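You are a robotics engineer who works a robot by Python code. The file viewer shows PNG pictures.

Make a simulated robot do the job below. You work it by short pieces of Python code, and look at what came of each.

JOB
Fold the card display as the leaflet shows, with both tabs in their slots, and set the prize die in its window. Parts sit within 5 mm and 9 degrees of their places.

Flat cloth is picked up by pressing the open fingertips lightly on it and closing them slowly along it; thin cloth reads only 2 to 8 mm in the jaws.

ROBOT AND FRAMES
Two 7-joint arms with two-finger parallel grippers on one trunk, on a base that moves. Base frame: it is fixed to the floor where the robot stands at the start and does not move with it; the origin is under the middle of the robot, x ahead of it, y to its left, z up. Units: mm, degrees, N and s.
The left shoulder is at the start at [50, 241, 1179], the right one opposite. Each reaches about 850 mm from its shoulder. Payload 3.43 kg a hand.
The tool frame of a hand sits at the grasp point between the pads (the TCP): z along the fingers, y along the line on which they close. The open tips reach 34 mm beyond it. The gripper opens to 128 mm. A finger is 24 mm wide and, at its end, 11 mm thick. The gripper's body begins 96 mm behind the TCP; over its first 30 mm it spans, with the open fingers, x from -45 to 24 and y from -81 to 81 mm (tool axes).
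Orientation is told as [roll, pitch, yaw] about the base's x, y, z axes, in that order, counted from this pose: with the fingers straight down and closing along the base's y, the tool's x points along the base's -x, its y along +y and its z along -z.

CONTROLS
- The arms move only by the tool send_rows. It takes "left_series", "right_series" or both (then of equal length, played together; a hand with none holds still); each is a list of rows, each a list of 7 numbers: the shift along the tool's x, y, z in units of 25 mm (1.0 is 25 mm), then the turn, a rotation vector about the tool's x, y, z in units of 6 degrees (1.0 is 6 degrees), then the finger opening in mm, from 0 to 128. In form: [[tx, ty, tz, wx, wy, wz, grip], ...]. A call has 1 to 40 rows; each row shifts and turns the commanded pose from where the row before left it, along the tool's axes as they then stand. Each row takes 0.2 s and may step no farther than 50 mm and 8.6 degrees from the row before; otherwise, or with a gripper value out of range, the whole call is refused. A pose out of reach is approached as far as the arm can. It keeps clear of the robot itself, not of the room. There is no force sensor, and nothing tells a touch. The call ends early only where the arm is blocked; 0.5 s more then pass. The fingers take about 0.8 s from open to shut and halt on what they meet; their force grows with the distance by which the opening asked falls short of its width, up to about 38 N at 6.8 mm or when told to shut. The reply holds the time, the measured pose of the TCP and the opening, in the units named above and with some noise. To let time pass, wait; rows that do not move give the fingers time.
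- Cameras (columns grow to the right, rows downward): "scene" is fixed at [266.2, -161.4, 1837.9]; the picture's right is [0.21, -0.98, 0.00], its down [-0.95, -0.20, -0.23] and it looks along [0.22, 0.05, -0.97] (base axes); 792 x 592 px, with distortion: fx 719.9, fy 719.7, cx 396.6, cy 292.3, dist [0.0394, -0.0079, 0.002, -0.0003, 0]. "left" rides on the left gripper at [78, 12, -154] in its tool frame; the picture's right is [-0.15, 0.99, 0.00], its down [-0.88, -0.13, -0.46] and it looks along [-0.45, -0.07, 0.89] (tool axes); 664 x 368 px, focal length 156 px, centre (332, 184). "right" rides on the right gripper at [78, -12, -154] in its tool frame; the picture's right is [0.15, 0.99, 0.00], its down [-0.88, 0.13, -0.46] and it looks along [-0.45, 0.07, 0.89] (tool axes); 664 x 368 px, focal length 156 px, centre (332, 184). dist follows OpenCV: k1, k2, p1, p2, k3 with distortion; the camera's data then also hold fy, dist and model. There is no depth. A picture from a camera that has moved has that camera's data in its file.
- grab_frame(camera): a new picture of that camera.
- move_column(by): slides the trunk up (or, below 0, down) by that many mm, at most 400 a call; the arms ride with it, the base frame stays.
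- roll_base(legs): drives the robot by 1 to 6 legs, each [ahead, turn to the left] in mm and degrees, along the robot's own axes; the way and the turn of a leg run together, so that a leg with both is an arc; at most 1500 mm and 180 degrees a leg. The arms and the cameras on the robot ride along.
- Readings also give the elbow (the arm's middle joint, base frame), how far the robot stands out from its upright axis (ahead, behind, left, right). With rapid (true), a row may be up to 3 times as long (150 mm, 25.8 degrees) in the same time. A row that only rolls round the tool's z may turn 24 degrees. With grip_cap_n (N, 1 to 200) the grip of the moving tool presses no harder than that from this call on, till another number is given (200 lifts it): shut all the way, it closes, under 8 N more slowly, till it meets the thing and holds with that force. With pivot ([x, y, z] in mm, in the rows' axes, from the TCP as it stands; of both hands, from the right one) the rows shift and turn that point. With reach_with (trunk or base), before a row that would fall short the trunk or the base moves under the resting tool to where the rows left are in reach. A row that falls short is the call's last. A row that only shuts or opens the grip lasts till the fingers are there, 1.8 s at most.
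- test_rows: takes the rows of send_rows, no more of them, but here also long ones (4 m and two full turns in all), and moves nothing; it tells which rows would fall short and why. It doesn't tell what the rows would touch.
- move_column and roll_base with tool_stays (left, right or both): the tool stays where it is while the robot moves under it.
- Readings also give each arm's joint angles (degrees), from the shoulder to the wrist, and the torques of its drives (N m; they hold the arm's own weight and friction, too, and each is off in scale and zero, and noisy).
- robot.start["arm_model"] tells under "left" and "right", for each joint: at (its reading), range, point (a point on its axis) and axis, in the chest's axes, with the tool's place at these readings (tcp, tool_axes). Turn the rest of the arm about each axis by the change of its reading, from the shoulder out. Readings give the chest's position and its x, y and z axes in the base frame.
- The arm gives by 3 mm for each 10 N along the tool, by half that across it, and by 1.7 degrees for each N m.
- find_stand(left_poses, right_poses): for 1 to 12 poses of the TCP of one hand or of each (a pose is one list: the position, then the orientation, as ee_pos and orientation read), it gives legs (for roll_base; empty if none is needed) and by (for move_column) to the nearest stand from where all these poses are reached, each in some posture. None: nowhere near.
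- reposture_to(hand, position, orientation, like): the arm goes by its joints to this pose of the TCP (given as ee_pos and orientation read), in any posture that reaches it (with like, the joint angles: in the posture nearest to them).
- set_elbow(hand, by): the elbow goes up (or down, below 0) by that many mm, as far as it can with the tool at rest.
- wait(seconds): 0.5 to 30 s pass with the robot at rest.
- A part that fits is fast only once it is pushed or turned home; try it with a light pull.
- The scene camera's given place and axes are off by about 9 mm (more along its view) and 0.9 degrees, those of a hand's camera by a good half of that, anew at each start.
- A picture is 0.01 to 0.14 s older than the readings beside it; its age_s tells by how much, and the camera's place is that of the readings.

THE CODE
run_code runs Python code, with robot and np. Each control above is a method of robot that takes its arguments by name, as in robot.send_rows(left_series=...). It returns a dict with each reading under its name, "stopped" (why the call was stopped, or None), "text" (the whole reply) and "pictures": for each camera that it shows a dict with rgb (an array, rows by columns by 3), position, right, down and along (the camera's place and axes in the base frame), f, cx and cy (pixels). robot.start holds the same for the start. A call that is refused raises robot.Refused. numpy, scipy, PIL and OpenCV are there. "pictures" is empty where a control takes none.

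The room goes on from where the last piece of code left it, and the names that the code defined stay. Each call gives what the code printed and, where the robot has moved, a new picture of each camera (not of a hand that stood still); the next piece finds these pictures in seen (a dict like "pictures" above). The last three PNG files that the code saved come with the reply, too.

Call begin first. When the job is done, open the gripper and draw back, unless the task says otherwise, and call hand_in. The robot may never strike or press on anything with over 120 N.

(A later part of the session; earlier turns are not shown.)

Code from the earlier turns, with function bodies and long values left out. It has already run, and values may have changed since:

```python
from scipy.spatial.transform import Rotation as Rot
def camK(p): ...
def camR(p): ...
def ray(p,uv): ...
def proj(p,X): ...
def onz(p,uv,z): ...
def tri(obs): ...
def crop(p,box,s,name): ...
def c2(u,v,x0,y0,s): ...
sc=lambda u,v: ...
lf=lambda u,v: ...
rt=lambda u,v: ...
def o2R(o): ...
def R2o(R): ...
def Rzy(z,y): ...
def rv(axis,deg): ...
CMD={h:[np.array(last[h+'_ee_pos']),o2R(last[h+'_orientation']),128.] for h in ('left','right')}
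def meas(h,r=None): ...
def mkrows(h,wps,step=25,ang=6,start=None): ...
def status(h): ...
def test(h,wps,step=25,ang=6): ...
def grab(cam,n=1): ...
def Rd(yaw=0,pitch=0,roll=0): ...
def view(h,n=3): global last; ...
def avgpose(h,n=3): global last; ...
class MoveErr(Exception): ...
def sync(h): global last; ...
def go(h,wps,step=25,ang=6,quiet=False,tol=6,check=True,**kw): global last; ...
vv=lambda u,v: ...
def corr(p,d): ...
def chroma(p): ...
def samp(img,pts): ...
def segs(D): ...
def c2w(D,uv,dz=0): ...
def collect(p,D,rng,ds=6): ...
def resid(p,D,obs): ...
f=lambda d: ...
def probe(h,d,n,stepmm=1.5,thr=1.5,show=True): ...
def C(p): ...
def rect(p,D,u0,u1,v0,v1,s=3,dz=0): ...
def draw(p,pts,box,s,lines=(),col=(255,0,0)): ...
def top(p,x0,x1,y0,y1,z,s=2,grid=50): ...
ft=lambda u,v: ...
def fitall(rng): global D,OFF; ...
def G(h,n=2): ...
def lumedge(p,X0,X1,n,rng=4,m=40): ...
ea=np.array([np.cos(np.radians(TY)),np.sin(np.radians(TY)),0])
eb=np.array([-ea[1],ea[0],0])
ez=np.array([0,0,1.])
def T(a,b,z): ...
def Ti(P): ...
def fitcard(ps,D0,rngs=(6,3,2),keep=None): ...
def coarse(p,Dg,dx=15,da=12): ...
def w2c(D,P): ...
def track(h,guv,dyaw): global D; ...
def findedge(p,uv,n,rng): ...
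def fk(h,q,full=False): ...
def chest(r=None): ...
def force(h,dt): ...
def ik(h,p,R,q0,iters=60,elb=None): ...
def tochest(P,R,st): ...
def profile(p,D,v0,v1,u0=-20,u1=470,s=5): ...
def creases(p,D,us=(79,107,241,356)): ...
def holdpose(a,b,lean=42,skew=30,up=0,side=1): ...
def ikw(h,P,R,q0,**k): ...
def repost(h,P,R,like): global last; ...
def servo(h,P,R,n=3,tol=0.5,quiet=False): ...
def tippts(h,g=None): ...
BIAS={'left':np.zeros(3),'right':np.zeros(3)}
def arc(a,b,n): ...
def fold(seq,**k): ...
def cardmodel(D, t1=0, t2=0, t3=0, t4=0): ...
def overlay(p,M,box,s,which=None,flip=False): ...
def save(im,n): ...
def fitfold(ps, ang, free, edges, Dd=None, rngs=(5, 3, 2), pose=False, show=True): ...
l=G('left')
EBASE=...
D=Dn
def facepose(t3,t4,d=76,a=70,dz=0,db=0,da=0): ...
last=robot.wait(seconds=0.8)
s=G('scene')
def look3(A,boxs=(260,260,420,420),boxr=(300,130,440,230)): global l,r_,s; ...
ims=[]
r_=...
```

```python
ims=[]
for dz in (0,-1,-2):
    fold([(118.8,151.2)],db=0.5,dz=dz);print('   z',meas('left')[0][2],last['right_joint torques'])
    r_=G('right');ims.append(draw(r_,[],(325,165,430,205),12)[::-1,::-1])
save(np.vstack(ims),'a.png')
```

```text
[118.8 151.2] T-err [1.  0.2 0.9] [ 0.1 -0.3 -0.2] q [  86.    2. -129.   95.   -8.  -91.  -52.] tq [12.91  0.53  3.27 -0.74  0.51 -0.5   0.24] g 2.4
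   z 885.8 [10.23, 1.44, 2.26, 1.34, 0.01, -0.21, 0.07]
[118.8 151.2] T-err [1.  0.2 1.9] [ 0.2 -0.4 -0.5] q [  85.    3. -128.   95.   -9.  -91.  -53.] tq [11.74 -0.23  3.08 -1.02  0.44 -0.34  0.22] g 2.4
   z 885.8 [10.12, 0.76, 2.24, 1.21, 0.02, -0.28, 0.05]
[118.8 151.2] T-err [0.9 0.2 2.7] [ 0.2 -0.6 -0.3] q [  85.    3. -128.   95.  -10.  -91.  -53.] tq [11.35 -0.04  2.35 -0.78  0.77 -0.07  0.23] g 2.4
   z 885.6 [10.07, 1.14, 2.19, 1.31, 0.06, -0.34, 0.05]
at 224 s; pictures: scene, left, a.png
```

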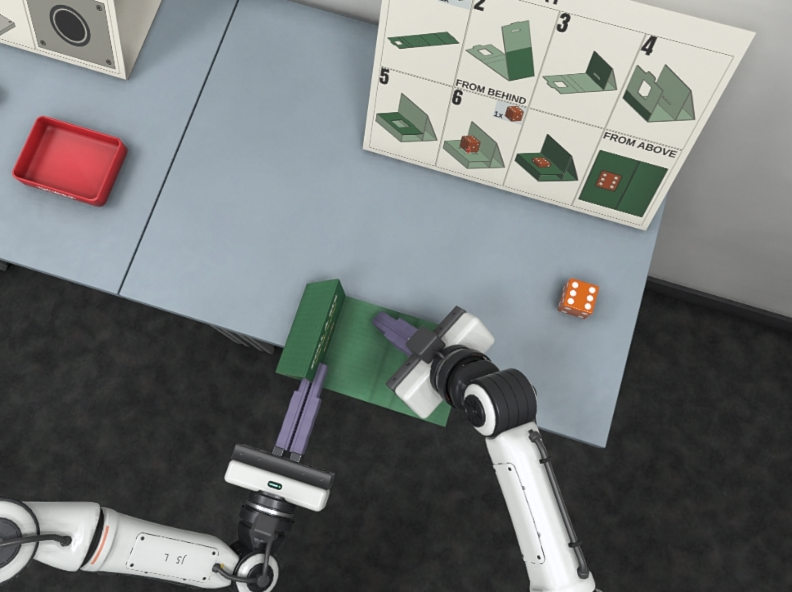

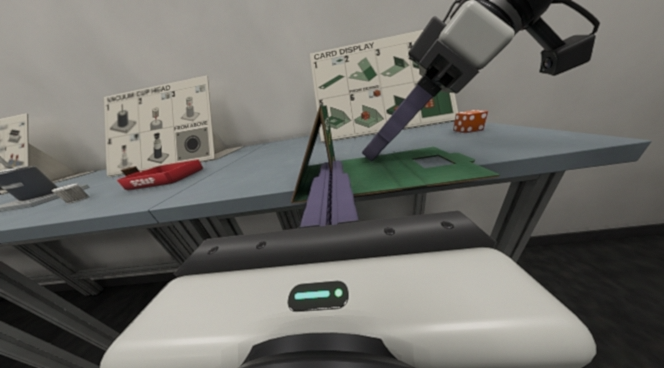

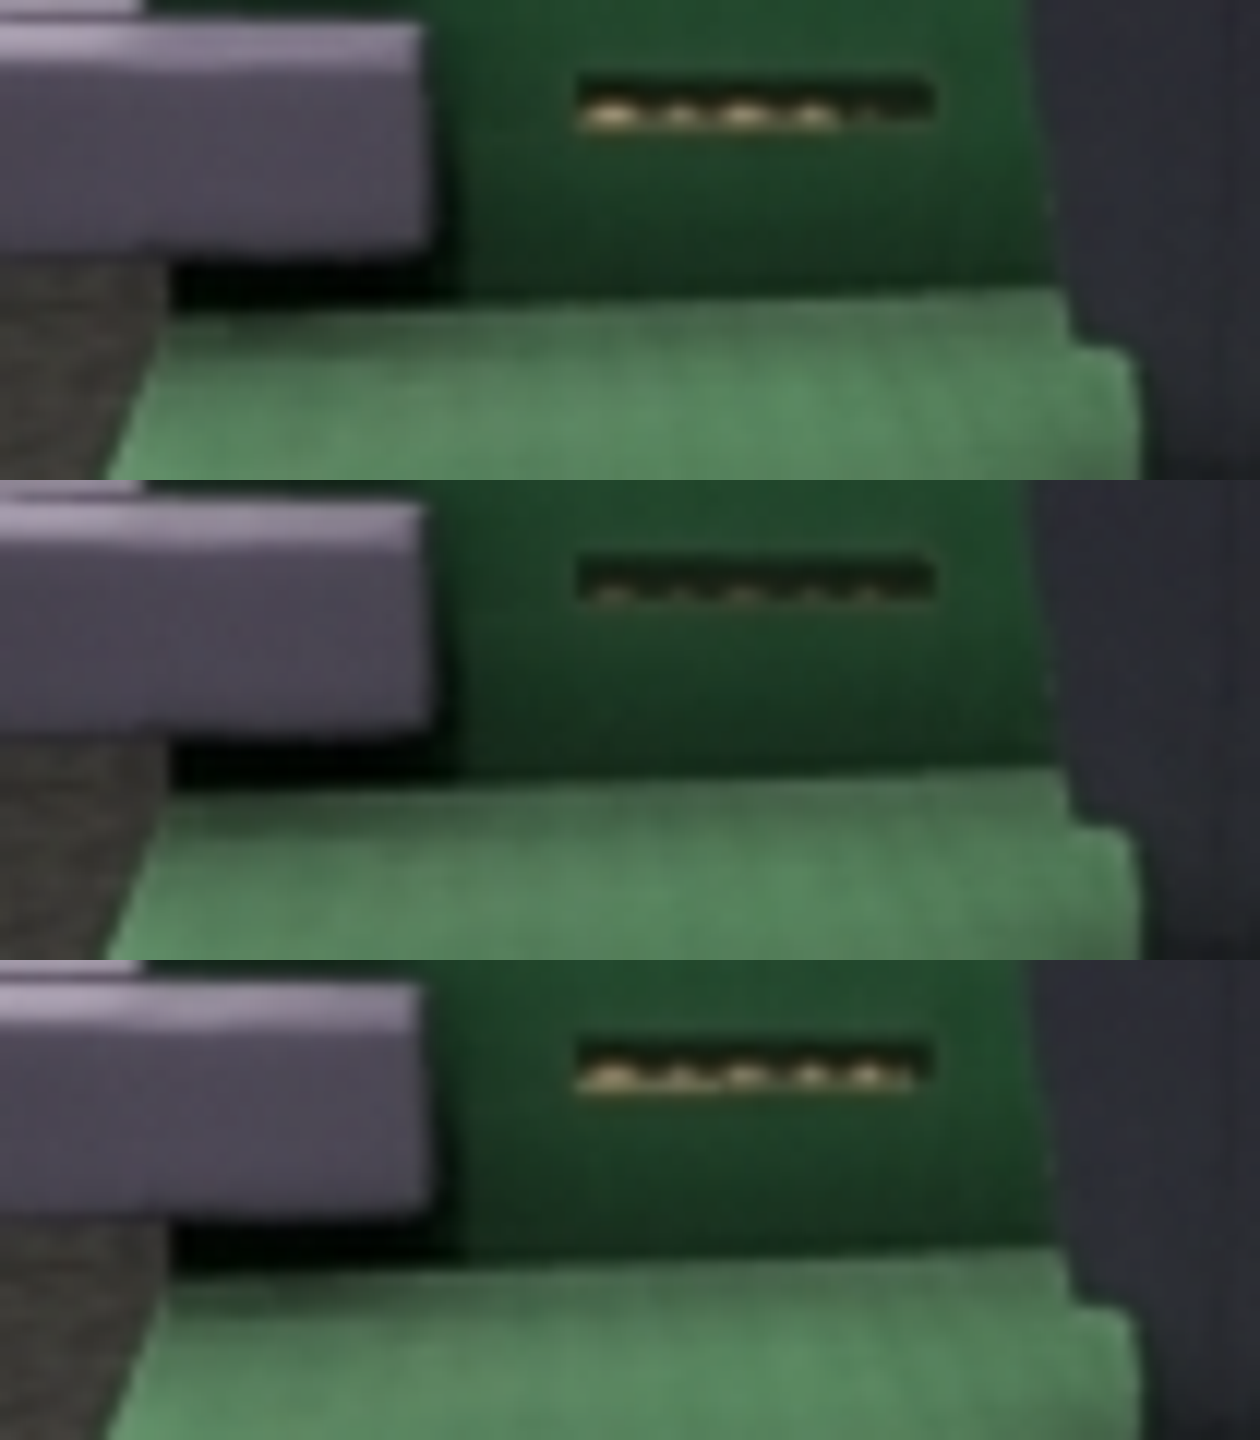

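```python
ims=[]
last=robot.wait(seconds=1)
fold([(118.8,151.2)],db=0.5,dz=-0.3)
go('left',[(None,None,8)],quiet=True);last=robot.wait(seconds=1);status('left')
r_=G('right');ims.append(draw(r_,[],(325,165,430,205),12)[::-1,::-1])
last=robot.wait(seconds=5)
r_=G('right');ims.append(draw(r_,[],(325,165,430,205),12)[::-1,::-1])
save(np.vstack(ims),'a.png')
```

```text
[118.8 151.2] T-err [1.  0.1 1.1] [ 0.2 -0.3 -0.3] q [  85.    3. -128.   95.   -9.  -91.  -53.] tq [13.25  0.42  3.56 -0.13  0.42 -0.38  0.2 ] g 2.4
left pos [323.7 -19.  882.3] ori [-142.7   89.6   32.2] g 8.6 | err [ 1.  -2.4 -2.1] [ 0.2 -0.3  0.3] | q [  85.    3. -128.   95.   -9.  -92.  -53.]
at 232 s; pictures: scene, left, a.png
```

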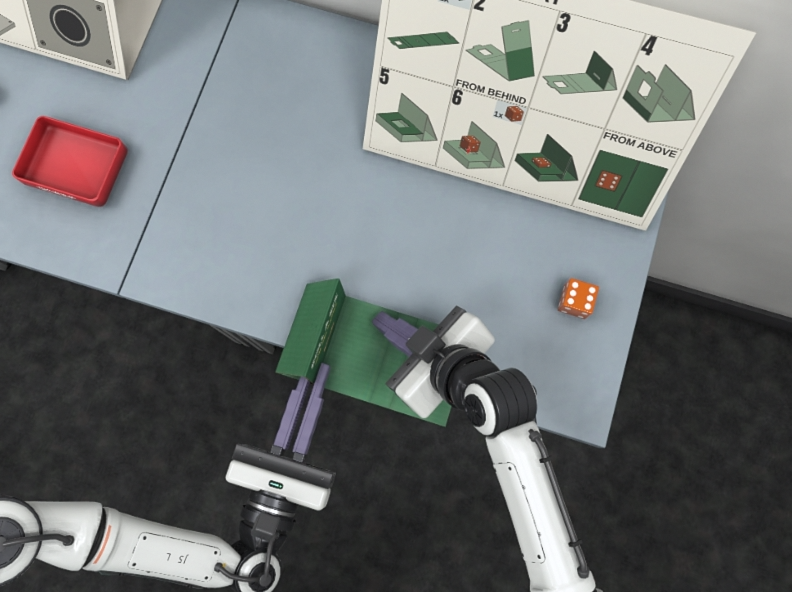

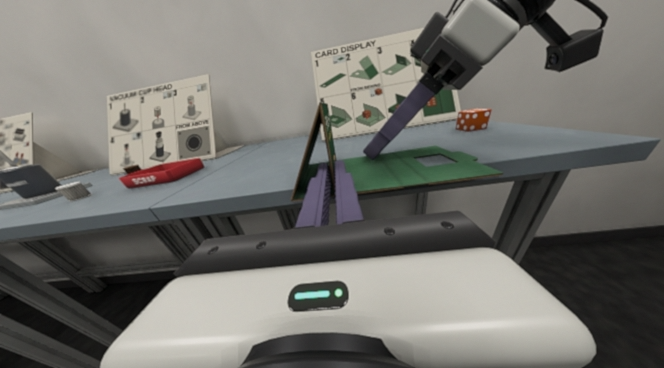

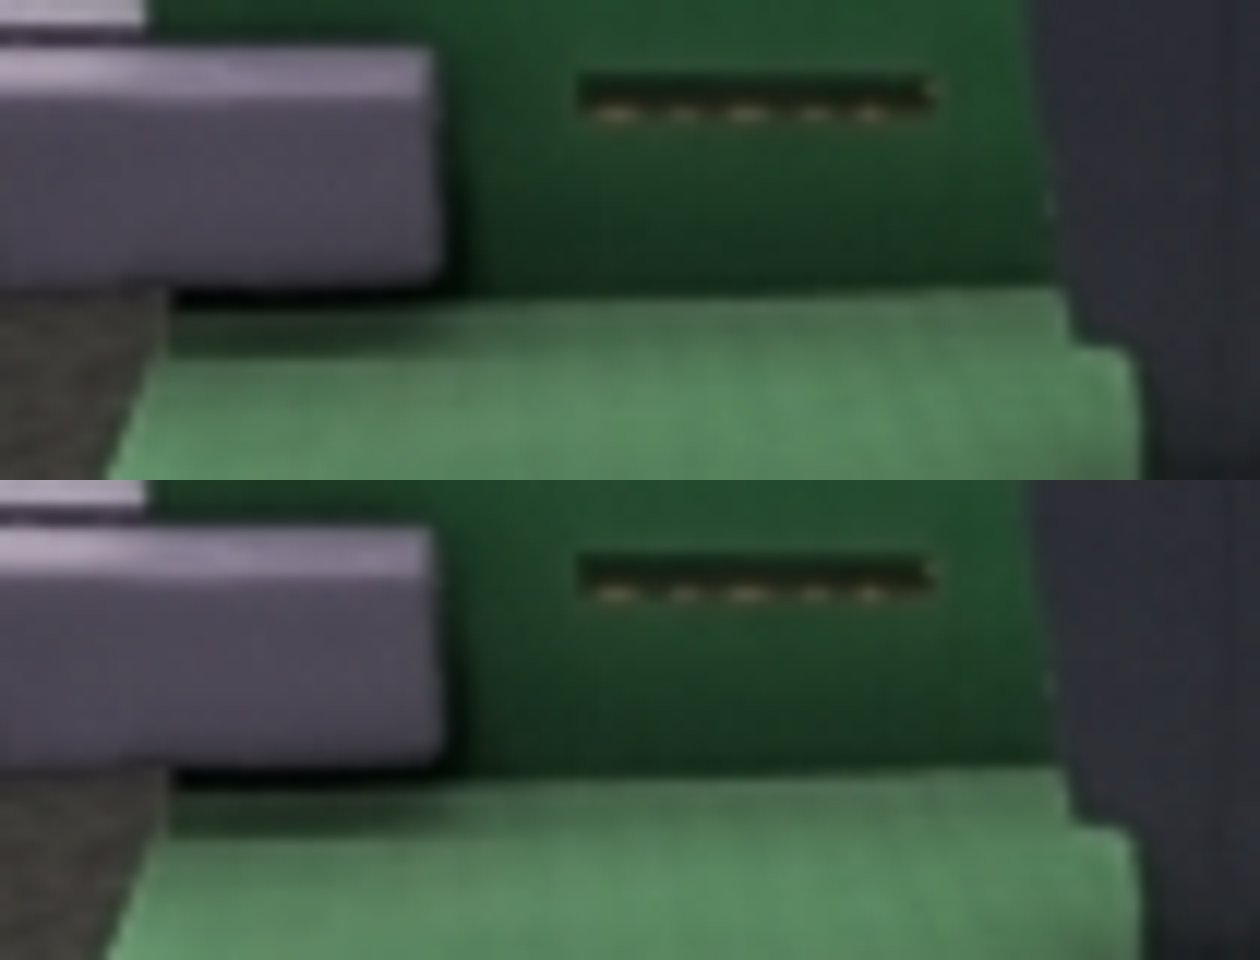

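```python
ims=[]
go('left',[(CMD['left'][0]+[0,0,2]+eb*1,None,18)],quiet=True);last=robot.wait(seconds=1)
r_=G('right');ims.append(draw(r_,[],(325,165,430,205),12)[::-1,::-1])
go('left',[(CMD['left'][0]-ea*55,None)],step=8)
go('left',[(None,None,90)],quiet=True);last=robot.wait(seconds=2)
r_=G('right');ims.append(draw(r_,[],(325,165,430,205),12)[::-1,::-1])
save(np.vstack(ims),'a.png')
l=G('left');save(np.hstack([overlay(l,cardmodel(D,t3=118.8,t4=151.2),(270,80,400,200),7),draw(l,[],(270,80,400,200),7)]),'b.png')
```

```text
left pos [268.9 -11.7 885.9] ori [-35.9  89.7 138.9] g 18.4 | err [ 0.8 -1.7 -0.5] [0.2 0.2 0.2] | q [  80.    6. -124.  105.  -15. -101.  -60.]
at 239 s; pictures: scene, left, a.png, b.png
```

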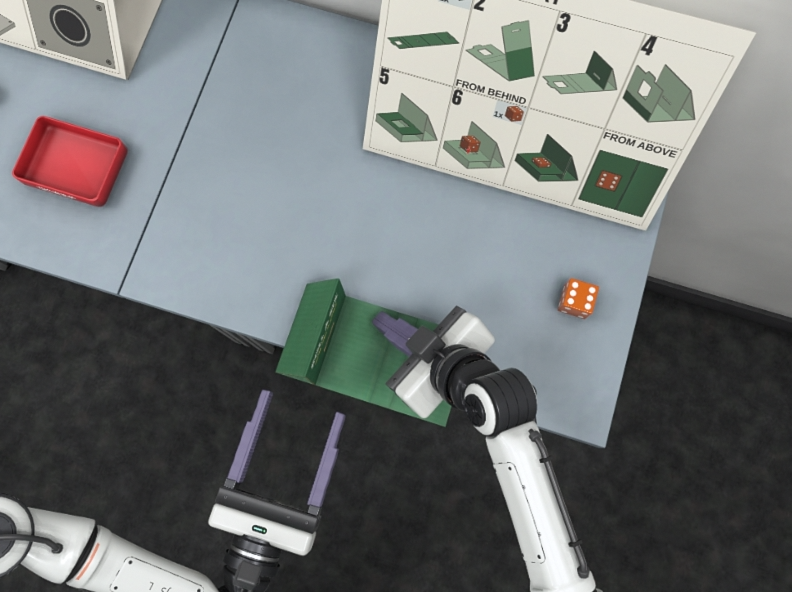

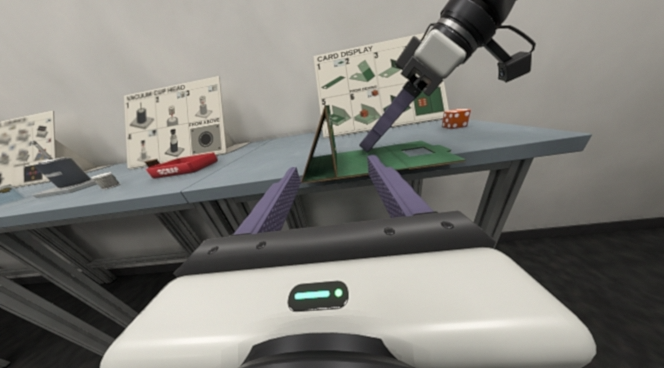

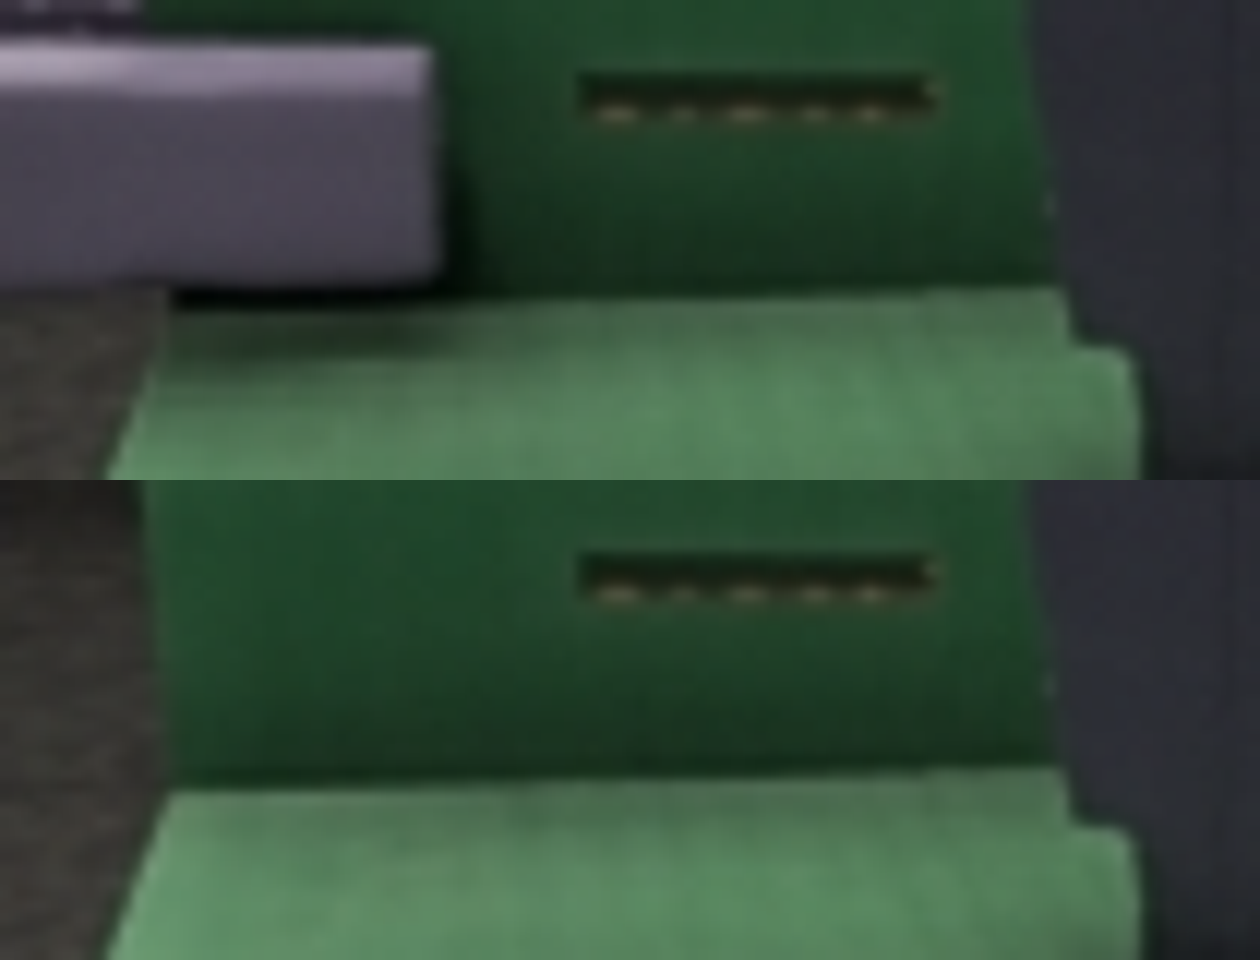

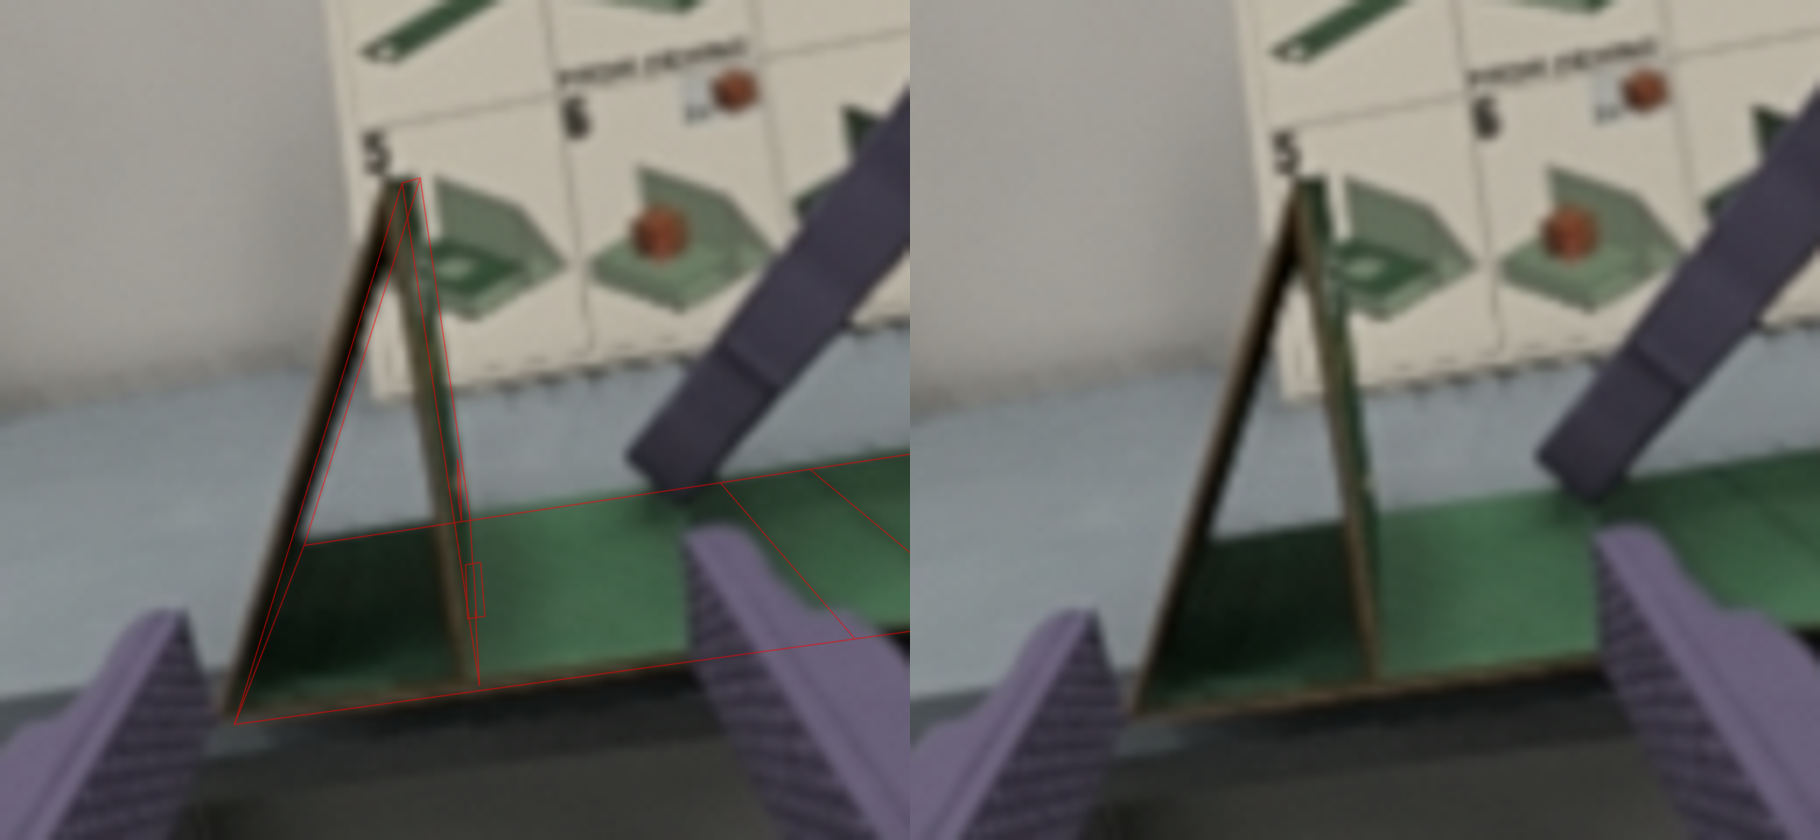

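```python
AF=dict(t3=118.8,t4=151.2)
def ridgepose(up=0,yaw=30,v=-8,over=20,pitch=3):
    M=cardmodel(D,**AF);P=M['face'](0,v)+ez*1.25
    z=np.cos(np.radians(pitch))*(np.cos(np.radians(yaw))*ea-np.sin(np.radians(yaw))*eb)-np.sin(np.radians(pitch))*ez
    x=-ez-z*(-ez@z);x/=np.linalg.norm(x);R=np.column_stack([x,np.cross(z,x),z])
    return P-12*x+(over-34)*z+up*ez,R
Pr,Rr=ridgepose(up=25)
Pm=T(-110,90,1000)
w=[(T(-105,20,920),None,0),(Pm,Rr@rv([0,0,1],170)),(Pm,Rr@rv([0,0,1],85)),(Pm,Rr)]
print(np.degrees(Rot.from_matrix(CMD['left'][1].T@Rr@rv([0,0,1],170)).as_rotvec()), np.degrees(Rot.from_matrix(facepose(90,90)[1].T@facepose(90,100)[1]).as_rotvec()))
r=test('left',w+[(Pr,Rr)],step=100,ang=45)
```

```text
[-30.   -5.6  -9. ] [-0. -0. 10.]
9 every row is in reach
at 239 s; pictures: scene
```

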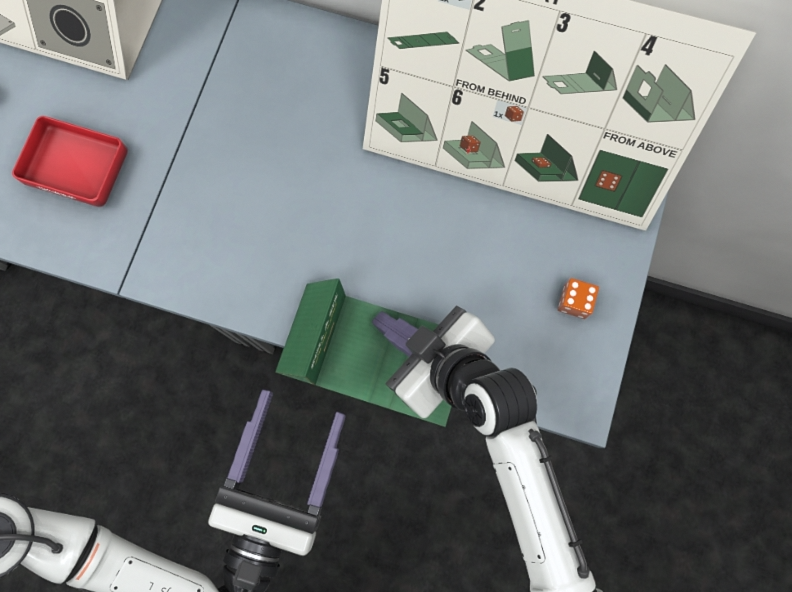

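```python
go('left',w,ang=8)
go('left',[(Pr,Rr)],step=15)
go('left',[ridgepose(up=6)],step=6)
print(ridgepose()[0])
s=G('scene');save(overlay(s,cardmodel(D,**AF),(220,240,480,480),5),'b.png')
```

```text
left pos [264.8  98.8 998.7] ori [  1.  -87.  -36.8] g 0.1 | err [-2.1 -1.9 -1.3] [ 0. -0. -0.] | q [ 56.  60. -72. 129. -14. -30.  84.]
left pos [386.8 -21.3 999.9] ori [  4.1 -86.9 -39.7] g 0.1 | err [-1.6 -2.8 -0.1] [ 0.2 -0.1  0.2] | q [ 66.  30. -77.  96.  -8. -29.  77.]
left pos [388.3 -19.7 979.4] ori [  3.5 -86.9 -39.2] g 0.1 | err [-0.1 -1.2 -1.6] [ 0.2 -0.   0.1] | q [ 63.  29. -75.  95. -11. -27.  78.]
[388.4 -18.5 975. ]
at 249 s; pictures: scene, left, b.png
```

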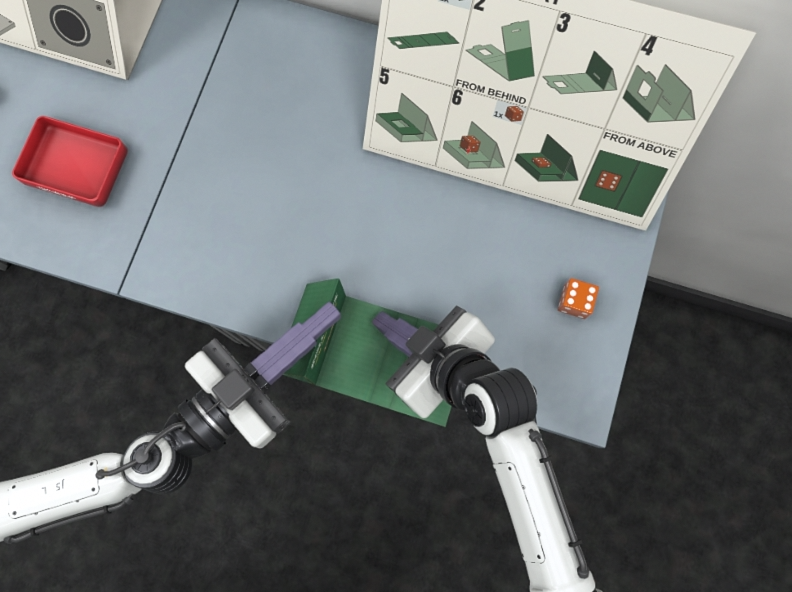

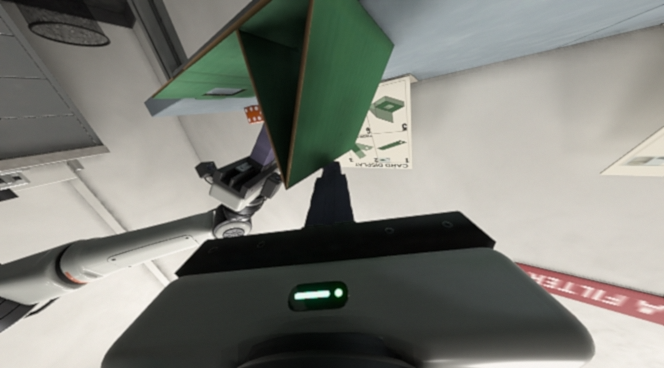

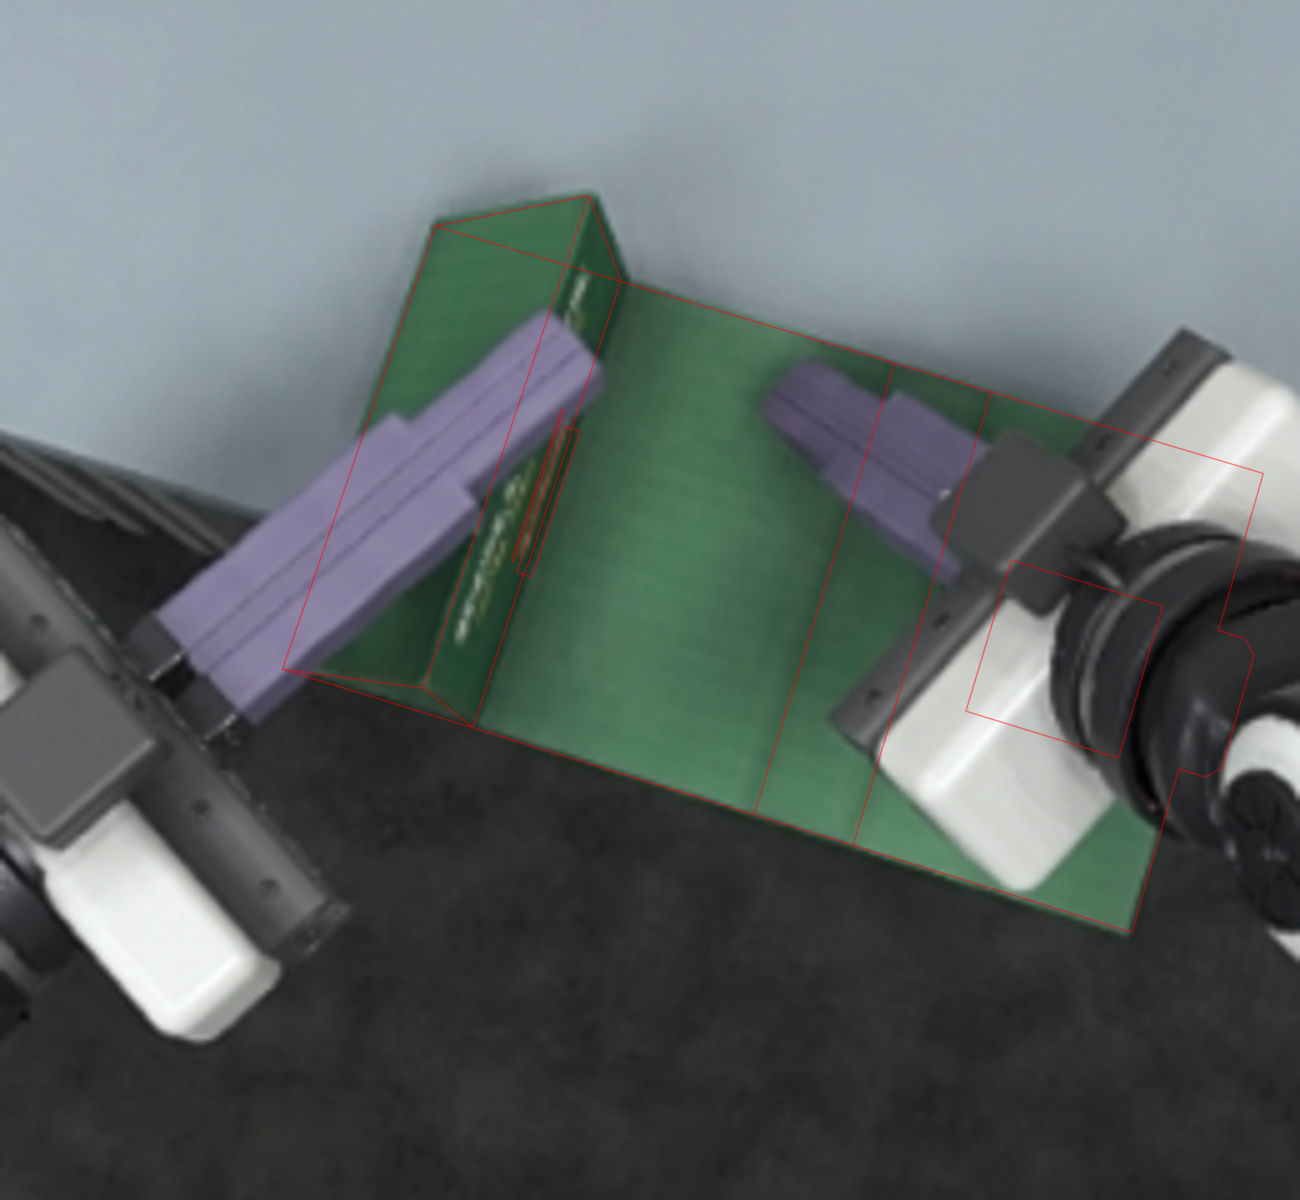

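```python
probe('left',[0,0,-1],12,stepmm=1.2,thr=3)
go('right',[holdpose(72,-84,up=8,skew=25)],step=4);go('right',[holdpose(72,-84,up=30,skew=25)],step=10)
def deckpose(t2,t1,s=30,v=70,dz=0,db=0,da=0,dang=0):
    M=cardmodel(D,t1=t1,t2=t2);f=M['deck'];P=f(s,v);x=f(0,v)-f(1,v);z=f(s,v-1)-P
    R=np.column_stack([x,np.cross(z,x),z])
    return P+dz*ez+db*eb+da*ea,R@rv([0,0,1],dang)
Pd,Rdk=deckpose(0,0,v=140)
w=[(T(0,-200,980),None,30),(T(-110,-220,950),Rzy(ea,eb)),(Pd+[0,0,0],Rdk)]
r=test('right',w+[deckpose(*x) for x in [(0,0),(28,28),(70,20),(107,12),(80,60),(67,110),(90,90)]],step=100,ang=45)
```

```text
[388.4 -18.5 979.8] [388.9 -19.6 980.8] lag 1.0 [15.49 -0.31  6.43  3.15 -0.45  0.08  0.27]
[388.4 -18.5 978.6] [387.2 -20.4 978. ] lag -0.6 [15.17 -1.19  6.85  3.11 -0.63  0.13  0.23]
[388.4 -18.5 977.4] [387.8 -20.3 977. ] lag -0.4 [15.47 -0.8   6.73  3.34 -0.65  0.    0.23]
[388.4 -18.5 976.2] [388.9 -20.5 974.9] lag -1.3 [15.67 -0.5   6.79  3.58 -0.43  0.02  0.2 ]
[388.4 -18.5 975. ] [388.2 -19.7 974.6] lag -0.4 [15.15 -1.32  6.51  3.16 -0.57  0.11  0.3 ]
[388.4 -18.5 973.8] [388.2 -19.6 974.4] lag 0.6 [14.01 -1.55  5.56  2.58 -0.31  0.15  0.34]
[388.4 -18.5 972.6] [388.2 -19.6 974.3] lag 1.7 [12.83 -0.8   4.71  1.78 -0.14 -0.14  0.29]
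[388.4 -18.5 971.4] [388.2 -19.6 974.2] lag 2.8 [12.31 -1.11  4.1   1.91 -0.06 -0.07  0.32]
[388.4 -18.5 970.2] [388.2 -19.6 974.1] lag 3.9 [11.14 -0.69  3.34  1.4   0.1  -0.11  0.26]
right pos [ 418.6 -110.   904. ] ori [ -0.2 -42.   59.4] g 0.0 | err [-0.1  0.4  0.4] [-0.1 -0.1  0.1] | q [ 78.  29. -73.  60.  99. -59. -36.]
right pos [ 419.1 -109.2  927.3] ori [ -0.3 -42.   59.5] g 0.0 | err [0.4 1.2 1.7] [-0.1 -0.2  0.1] | q [ 80.  29. -72.  60.  99. -61. -35.]
15 every row is in reach
at 256 s; pictures: scene, right, left
```

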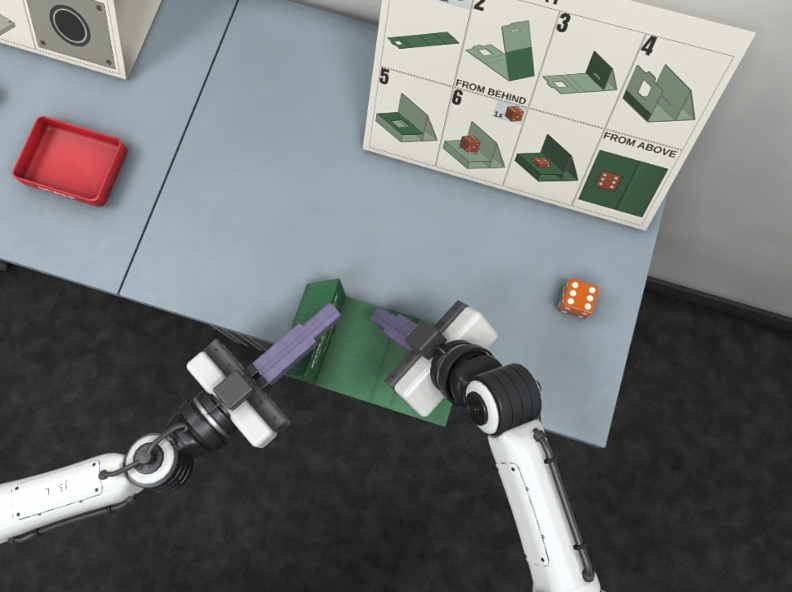

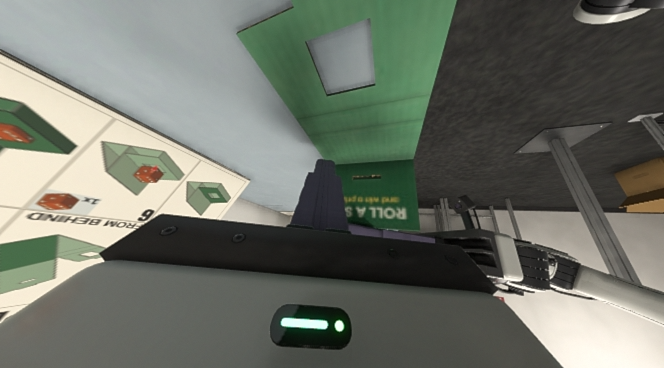

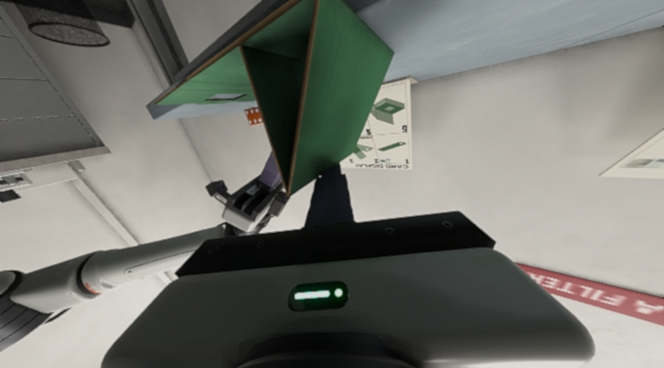

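```python
go('right',w,ang=8)
s=G('scene',3)
EBASE=[('base',(3,65),(74,65)),('base',(3,-65),(70,-65))]+EBASE[2:]
A,Dn=fitfold([s],dict(t1=0,t2=0,**AF),[],EBASE,pose=True)
D=Dn
go('right',[deckpose(0,0,v=110)],step=10);go('right',[deckpose(0,0,v=70)],step=8)
print(Ti(meas('right')[0])-Ti(deckpose(0,0)[0]))
s=G('scene');r_=G('right');M=cardmodel(D,**AF)
save(overlay(s,M,(260,250,500,480),5),'b.png');save(overlay(r_,M,(250,30,420,240),6,['base','wall','deck','face']),'a.png')
```

```text
right pos [ 238.8 -149.3  860.6] ori [ 90.2   0.1 -95.7] g 29.9 | err [ 0.1  0.4 -0.4] [ 0.1 -0.2 -0.3] | q [ 12.  31. -57. 118. -61. -68. 173.]
{'t1': 0.0, 't2': 0.0, 't3': 118.8, 't4': 151.2} u0: a 26.8 b -208.9 ang 89.78 90 rms 0.16
right pos [ 267.8 -150.5  862.1] ori [ 90.2  -0.2 -96.3] g 29.9 | err [-0.6  0.4  1.1] [-0.2 -0.2 -0.3] | q [ 13.  28. -53. 114. -59. -64. 171.]
right pos [ 308.8 -153.9  861.6] ori [ 90.1  -0.2 -96.2] g 29.9 | err [0.6 1.2 0.6] [-0.2 -0.1 -0.2] | q [ 12.  21. -43. 107. -59. -54. 167.]
[0.5 1.2 0.6]
at 264 s; pictures: scene, right, b.png, a.png
```

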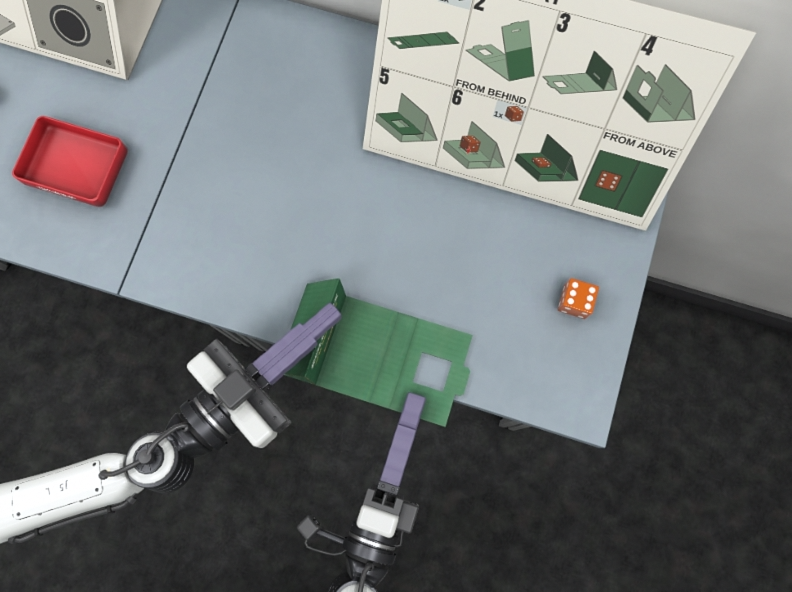

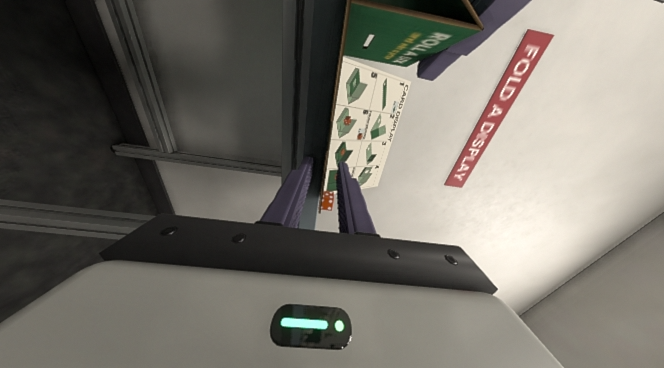

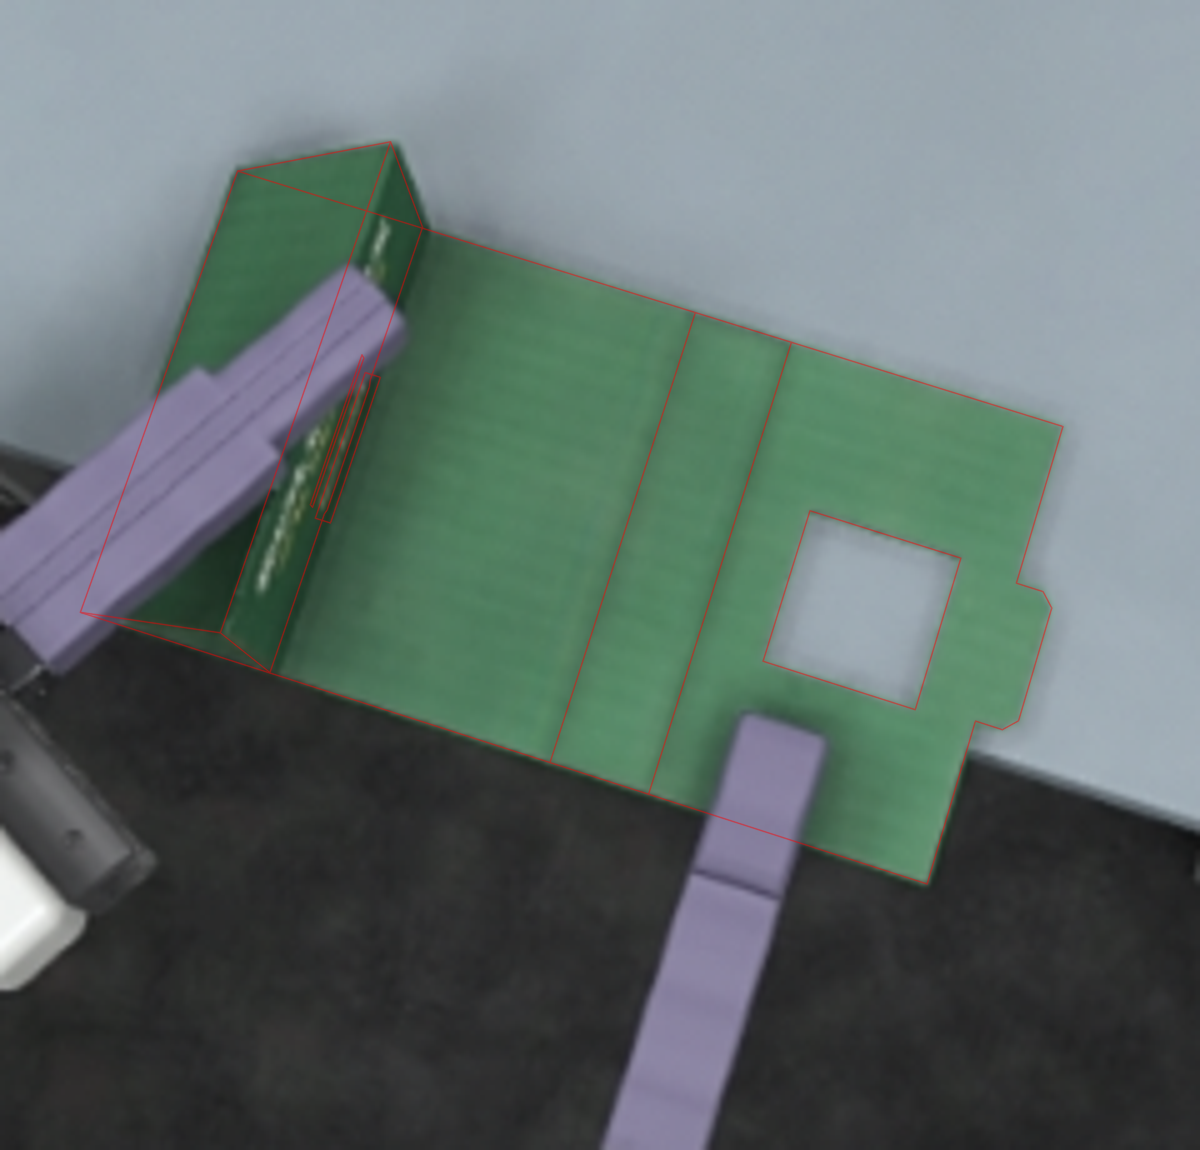

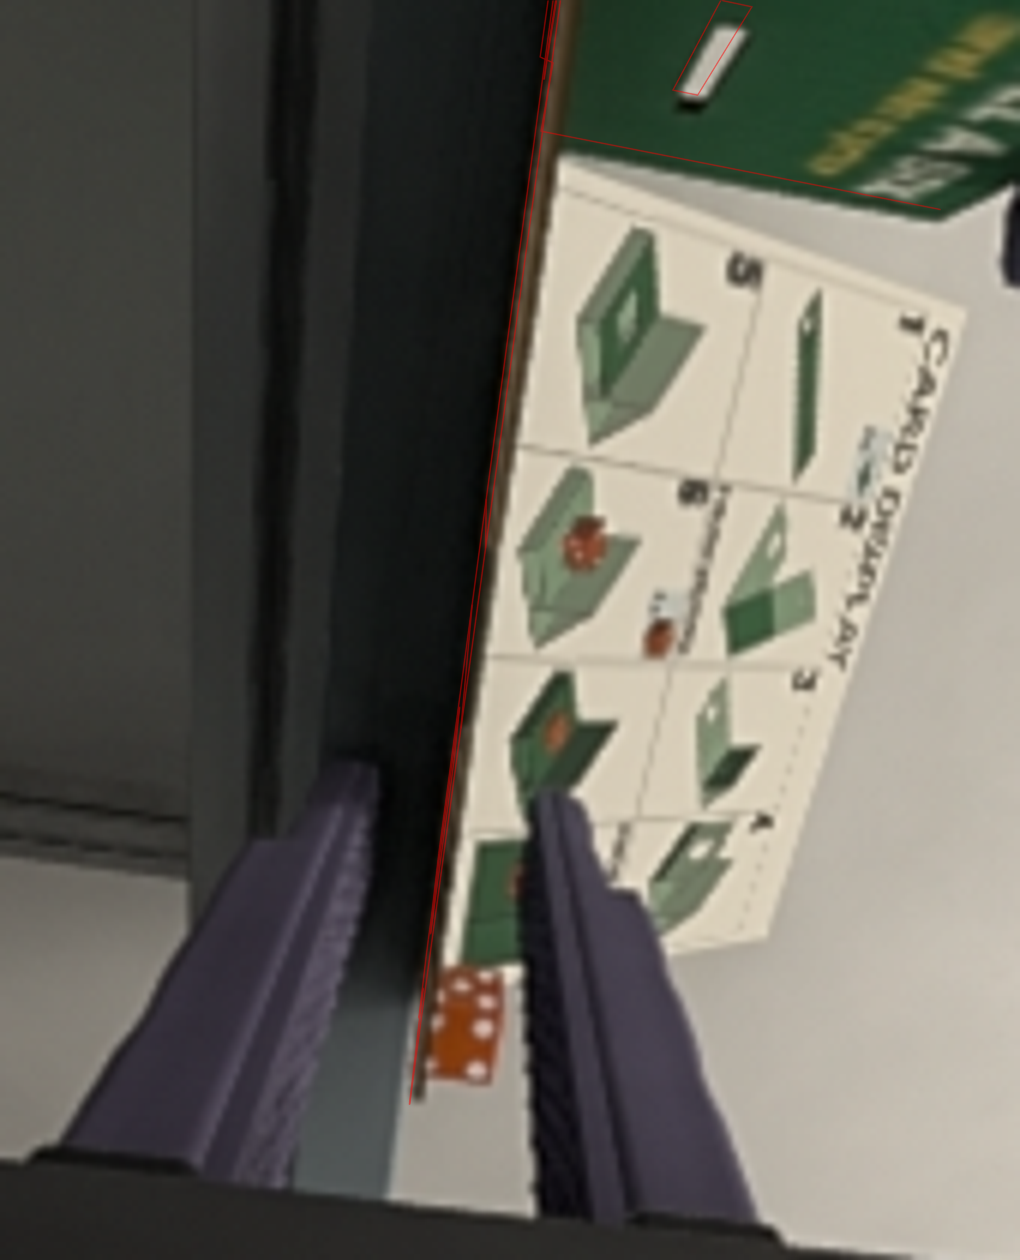

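```python
go('right',[(None,None,0)],grip_cap_n=25,quiet=True);last=robot.wait(seconds=0.8);status('right')
P,R=meas('right');Pm,Rm=deckpose(0,0,s=0,v=0);SG=-(P-Pm)@Rm[:,0];VG=-(P-Pm)@Rm[:,2];print('s',SG,'n',(P-Pm)@Rm[:,1],'z',P[2],'v',VG,np.degrees(Rot.from_matrix(Rm.T@R).as_rotvec()))
BIAS['right']=np.array([-0.4,-0.7,0.2])
def foldd(seq,step=8,ang=4,tol=5,**k):
    w=[]
    for x in seq:
        P,R=deckpose(*x,s=SG,v=VG,**k);w.append((P+BIAS['right'],R))
    go('right',w,step=step,ang=ang,quiet=True,tol=tol)
    P,R=deckpose(*seq[-1],s=SG,v=VG,**k);p,r=meas('right')
    print(np.array(seq[-1]),'T-err',Ti(p)-Ti(P),'tool rot',np.degrees(Rot.from_matrix(R.T@r).as_rotvec()),'q',np.array(last['right_joint angles']).round(),'tq',np.array2string(np.array(last['right_joint torques']),precision=2),'g',last['right_grip_width'],'L',meas('left')[0])
def look4(t2,t1):
    global s,l,r_
    s=G('scene');l=G('left');r_=G('right');M=cardmodel(D,t1=t1,t2=t2,**AF)
    save(np.hstack([overlay(s,M,(270,260,480,440),5),overlay(l,M,(150,0,330,180),5,flip=True)]),'b.png')
    save(overlay(r_,M,(230,20,450,220),5),'a.png')
foldd(arc((0,0),(22,18),12))
foldd(arc((22,18),(60,18),12))
look4(60,18)
```

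```text
right pos [ 308.8 -153.8  862.2] ori [ 90.    0.  -96.3] g 2.1 | err [0.6 1.3 1.2] [ 0.   0.  -0.3] | q [ 12.  21. -43. 108. -58. -54. 167.]
s 28.654932853444798 n 1.1500000000001127 z 862.2 v 69.53635112387668 [ 0.  -0.3 -0. ]
[22. 18.] T-err [-1.5 -0.   0.1] tool rot [ 0.1 -0.4  0.2] q [ 17.  23. -47. 111. -53. -60. 124.] tq [ 7.1   0.35  2.    5.45 -0.91  0.55 -0.04] g 2.1 L [389.6 -19.5 973.8]
[60. 18.] T-err [-0.5  1.   0.8] tool rot [ 0.3 -0.1  0.1] q [ 27.  23. -56. 111. -48. -69.  86.] tq [ 7.64 -0.96  2.76  5.77 -0.88  0.62  0.03] g 2.1 L [389.2 -19.9 973.5]
at 272 s; pictures: scene, right, b.png, a.png
```

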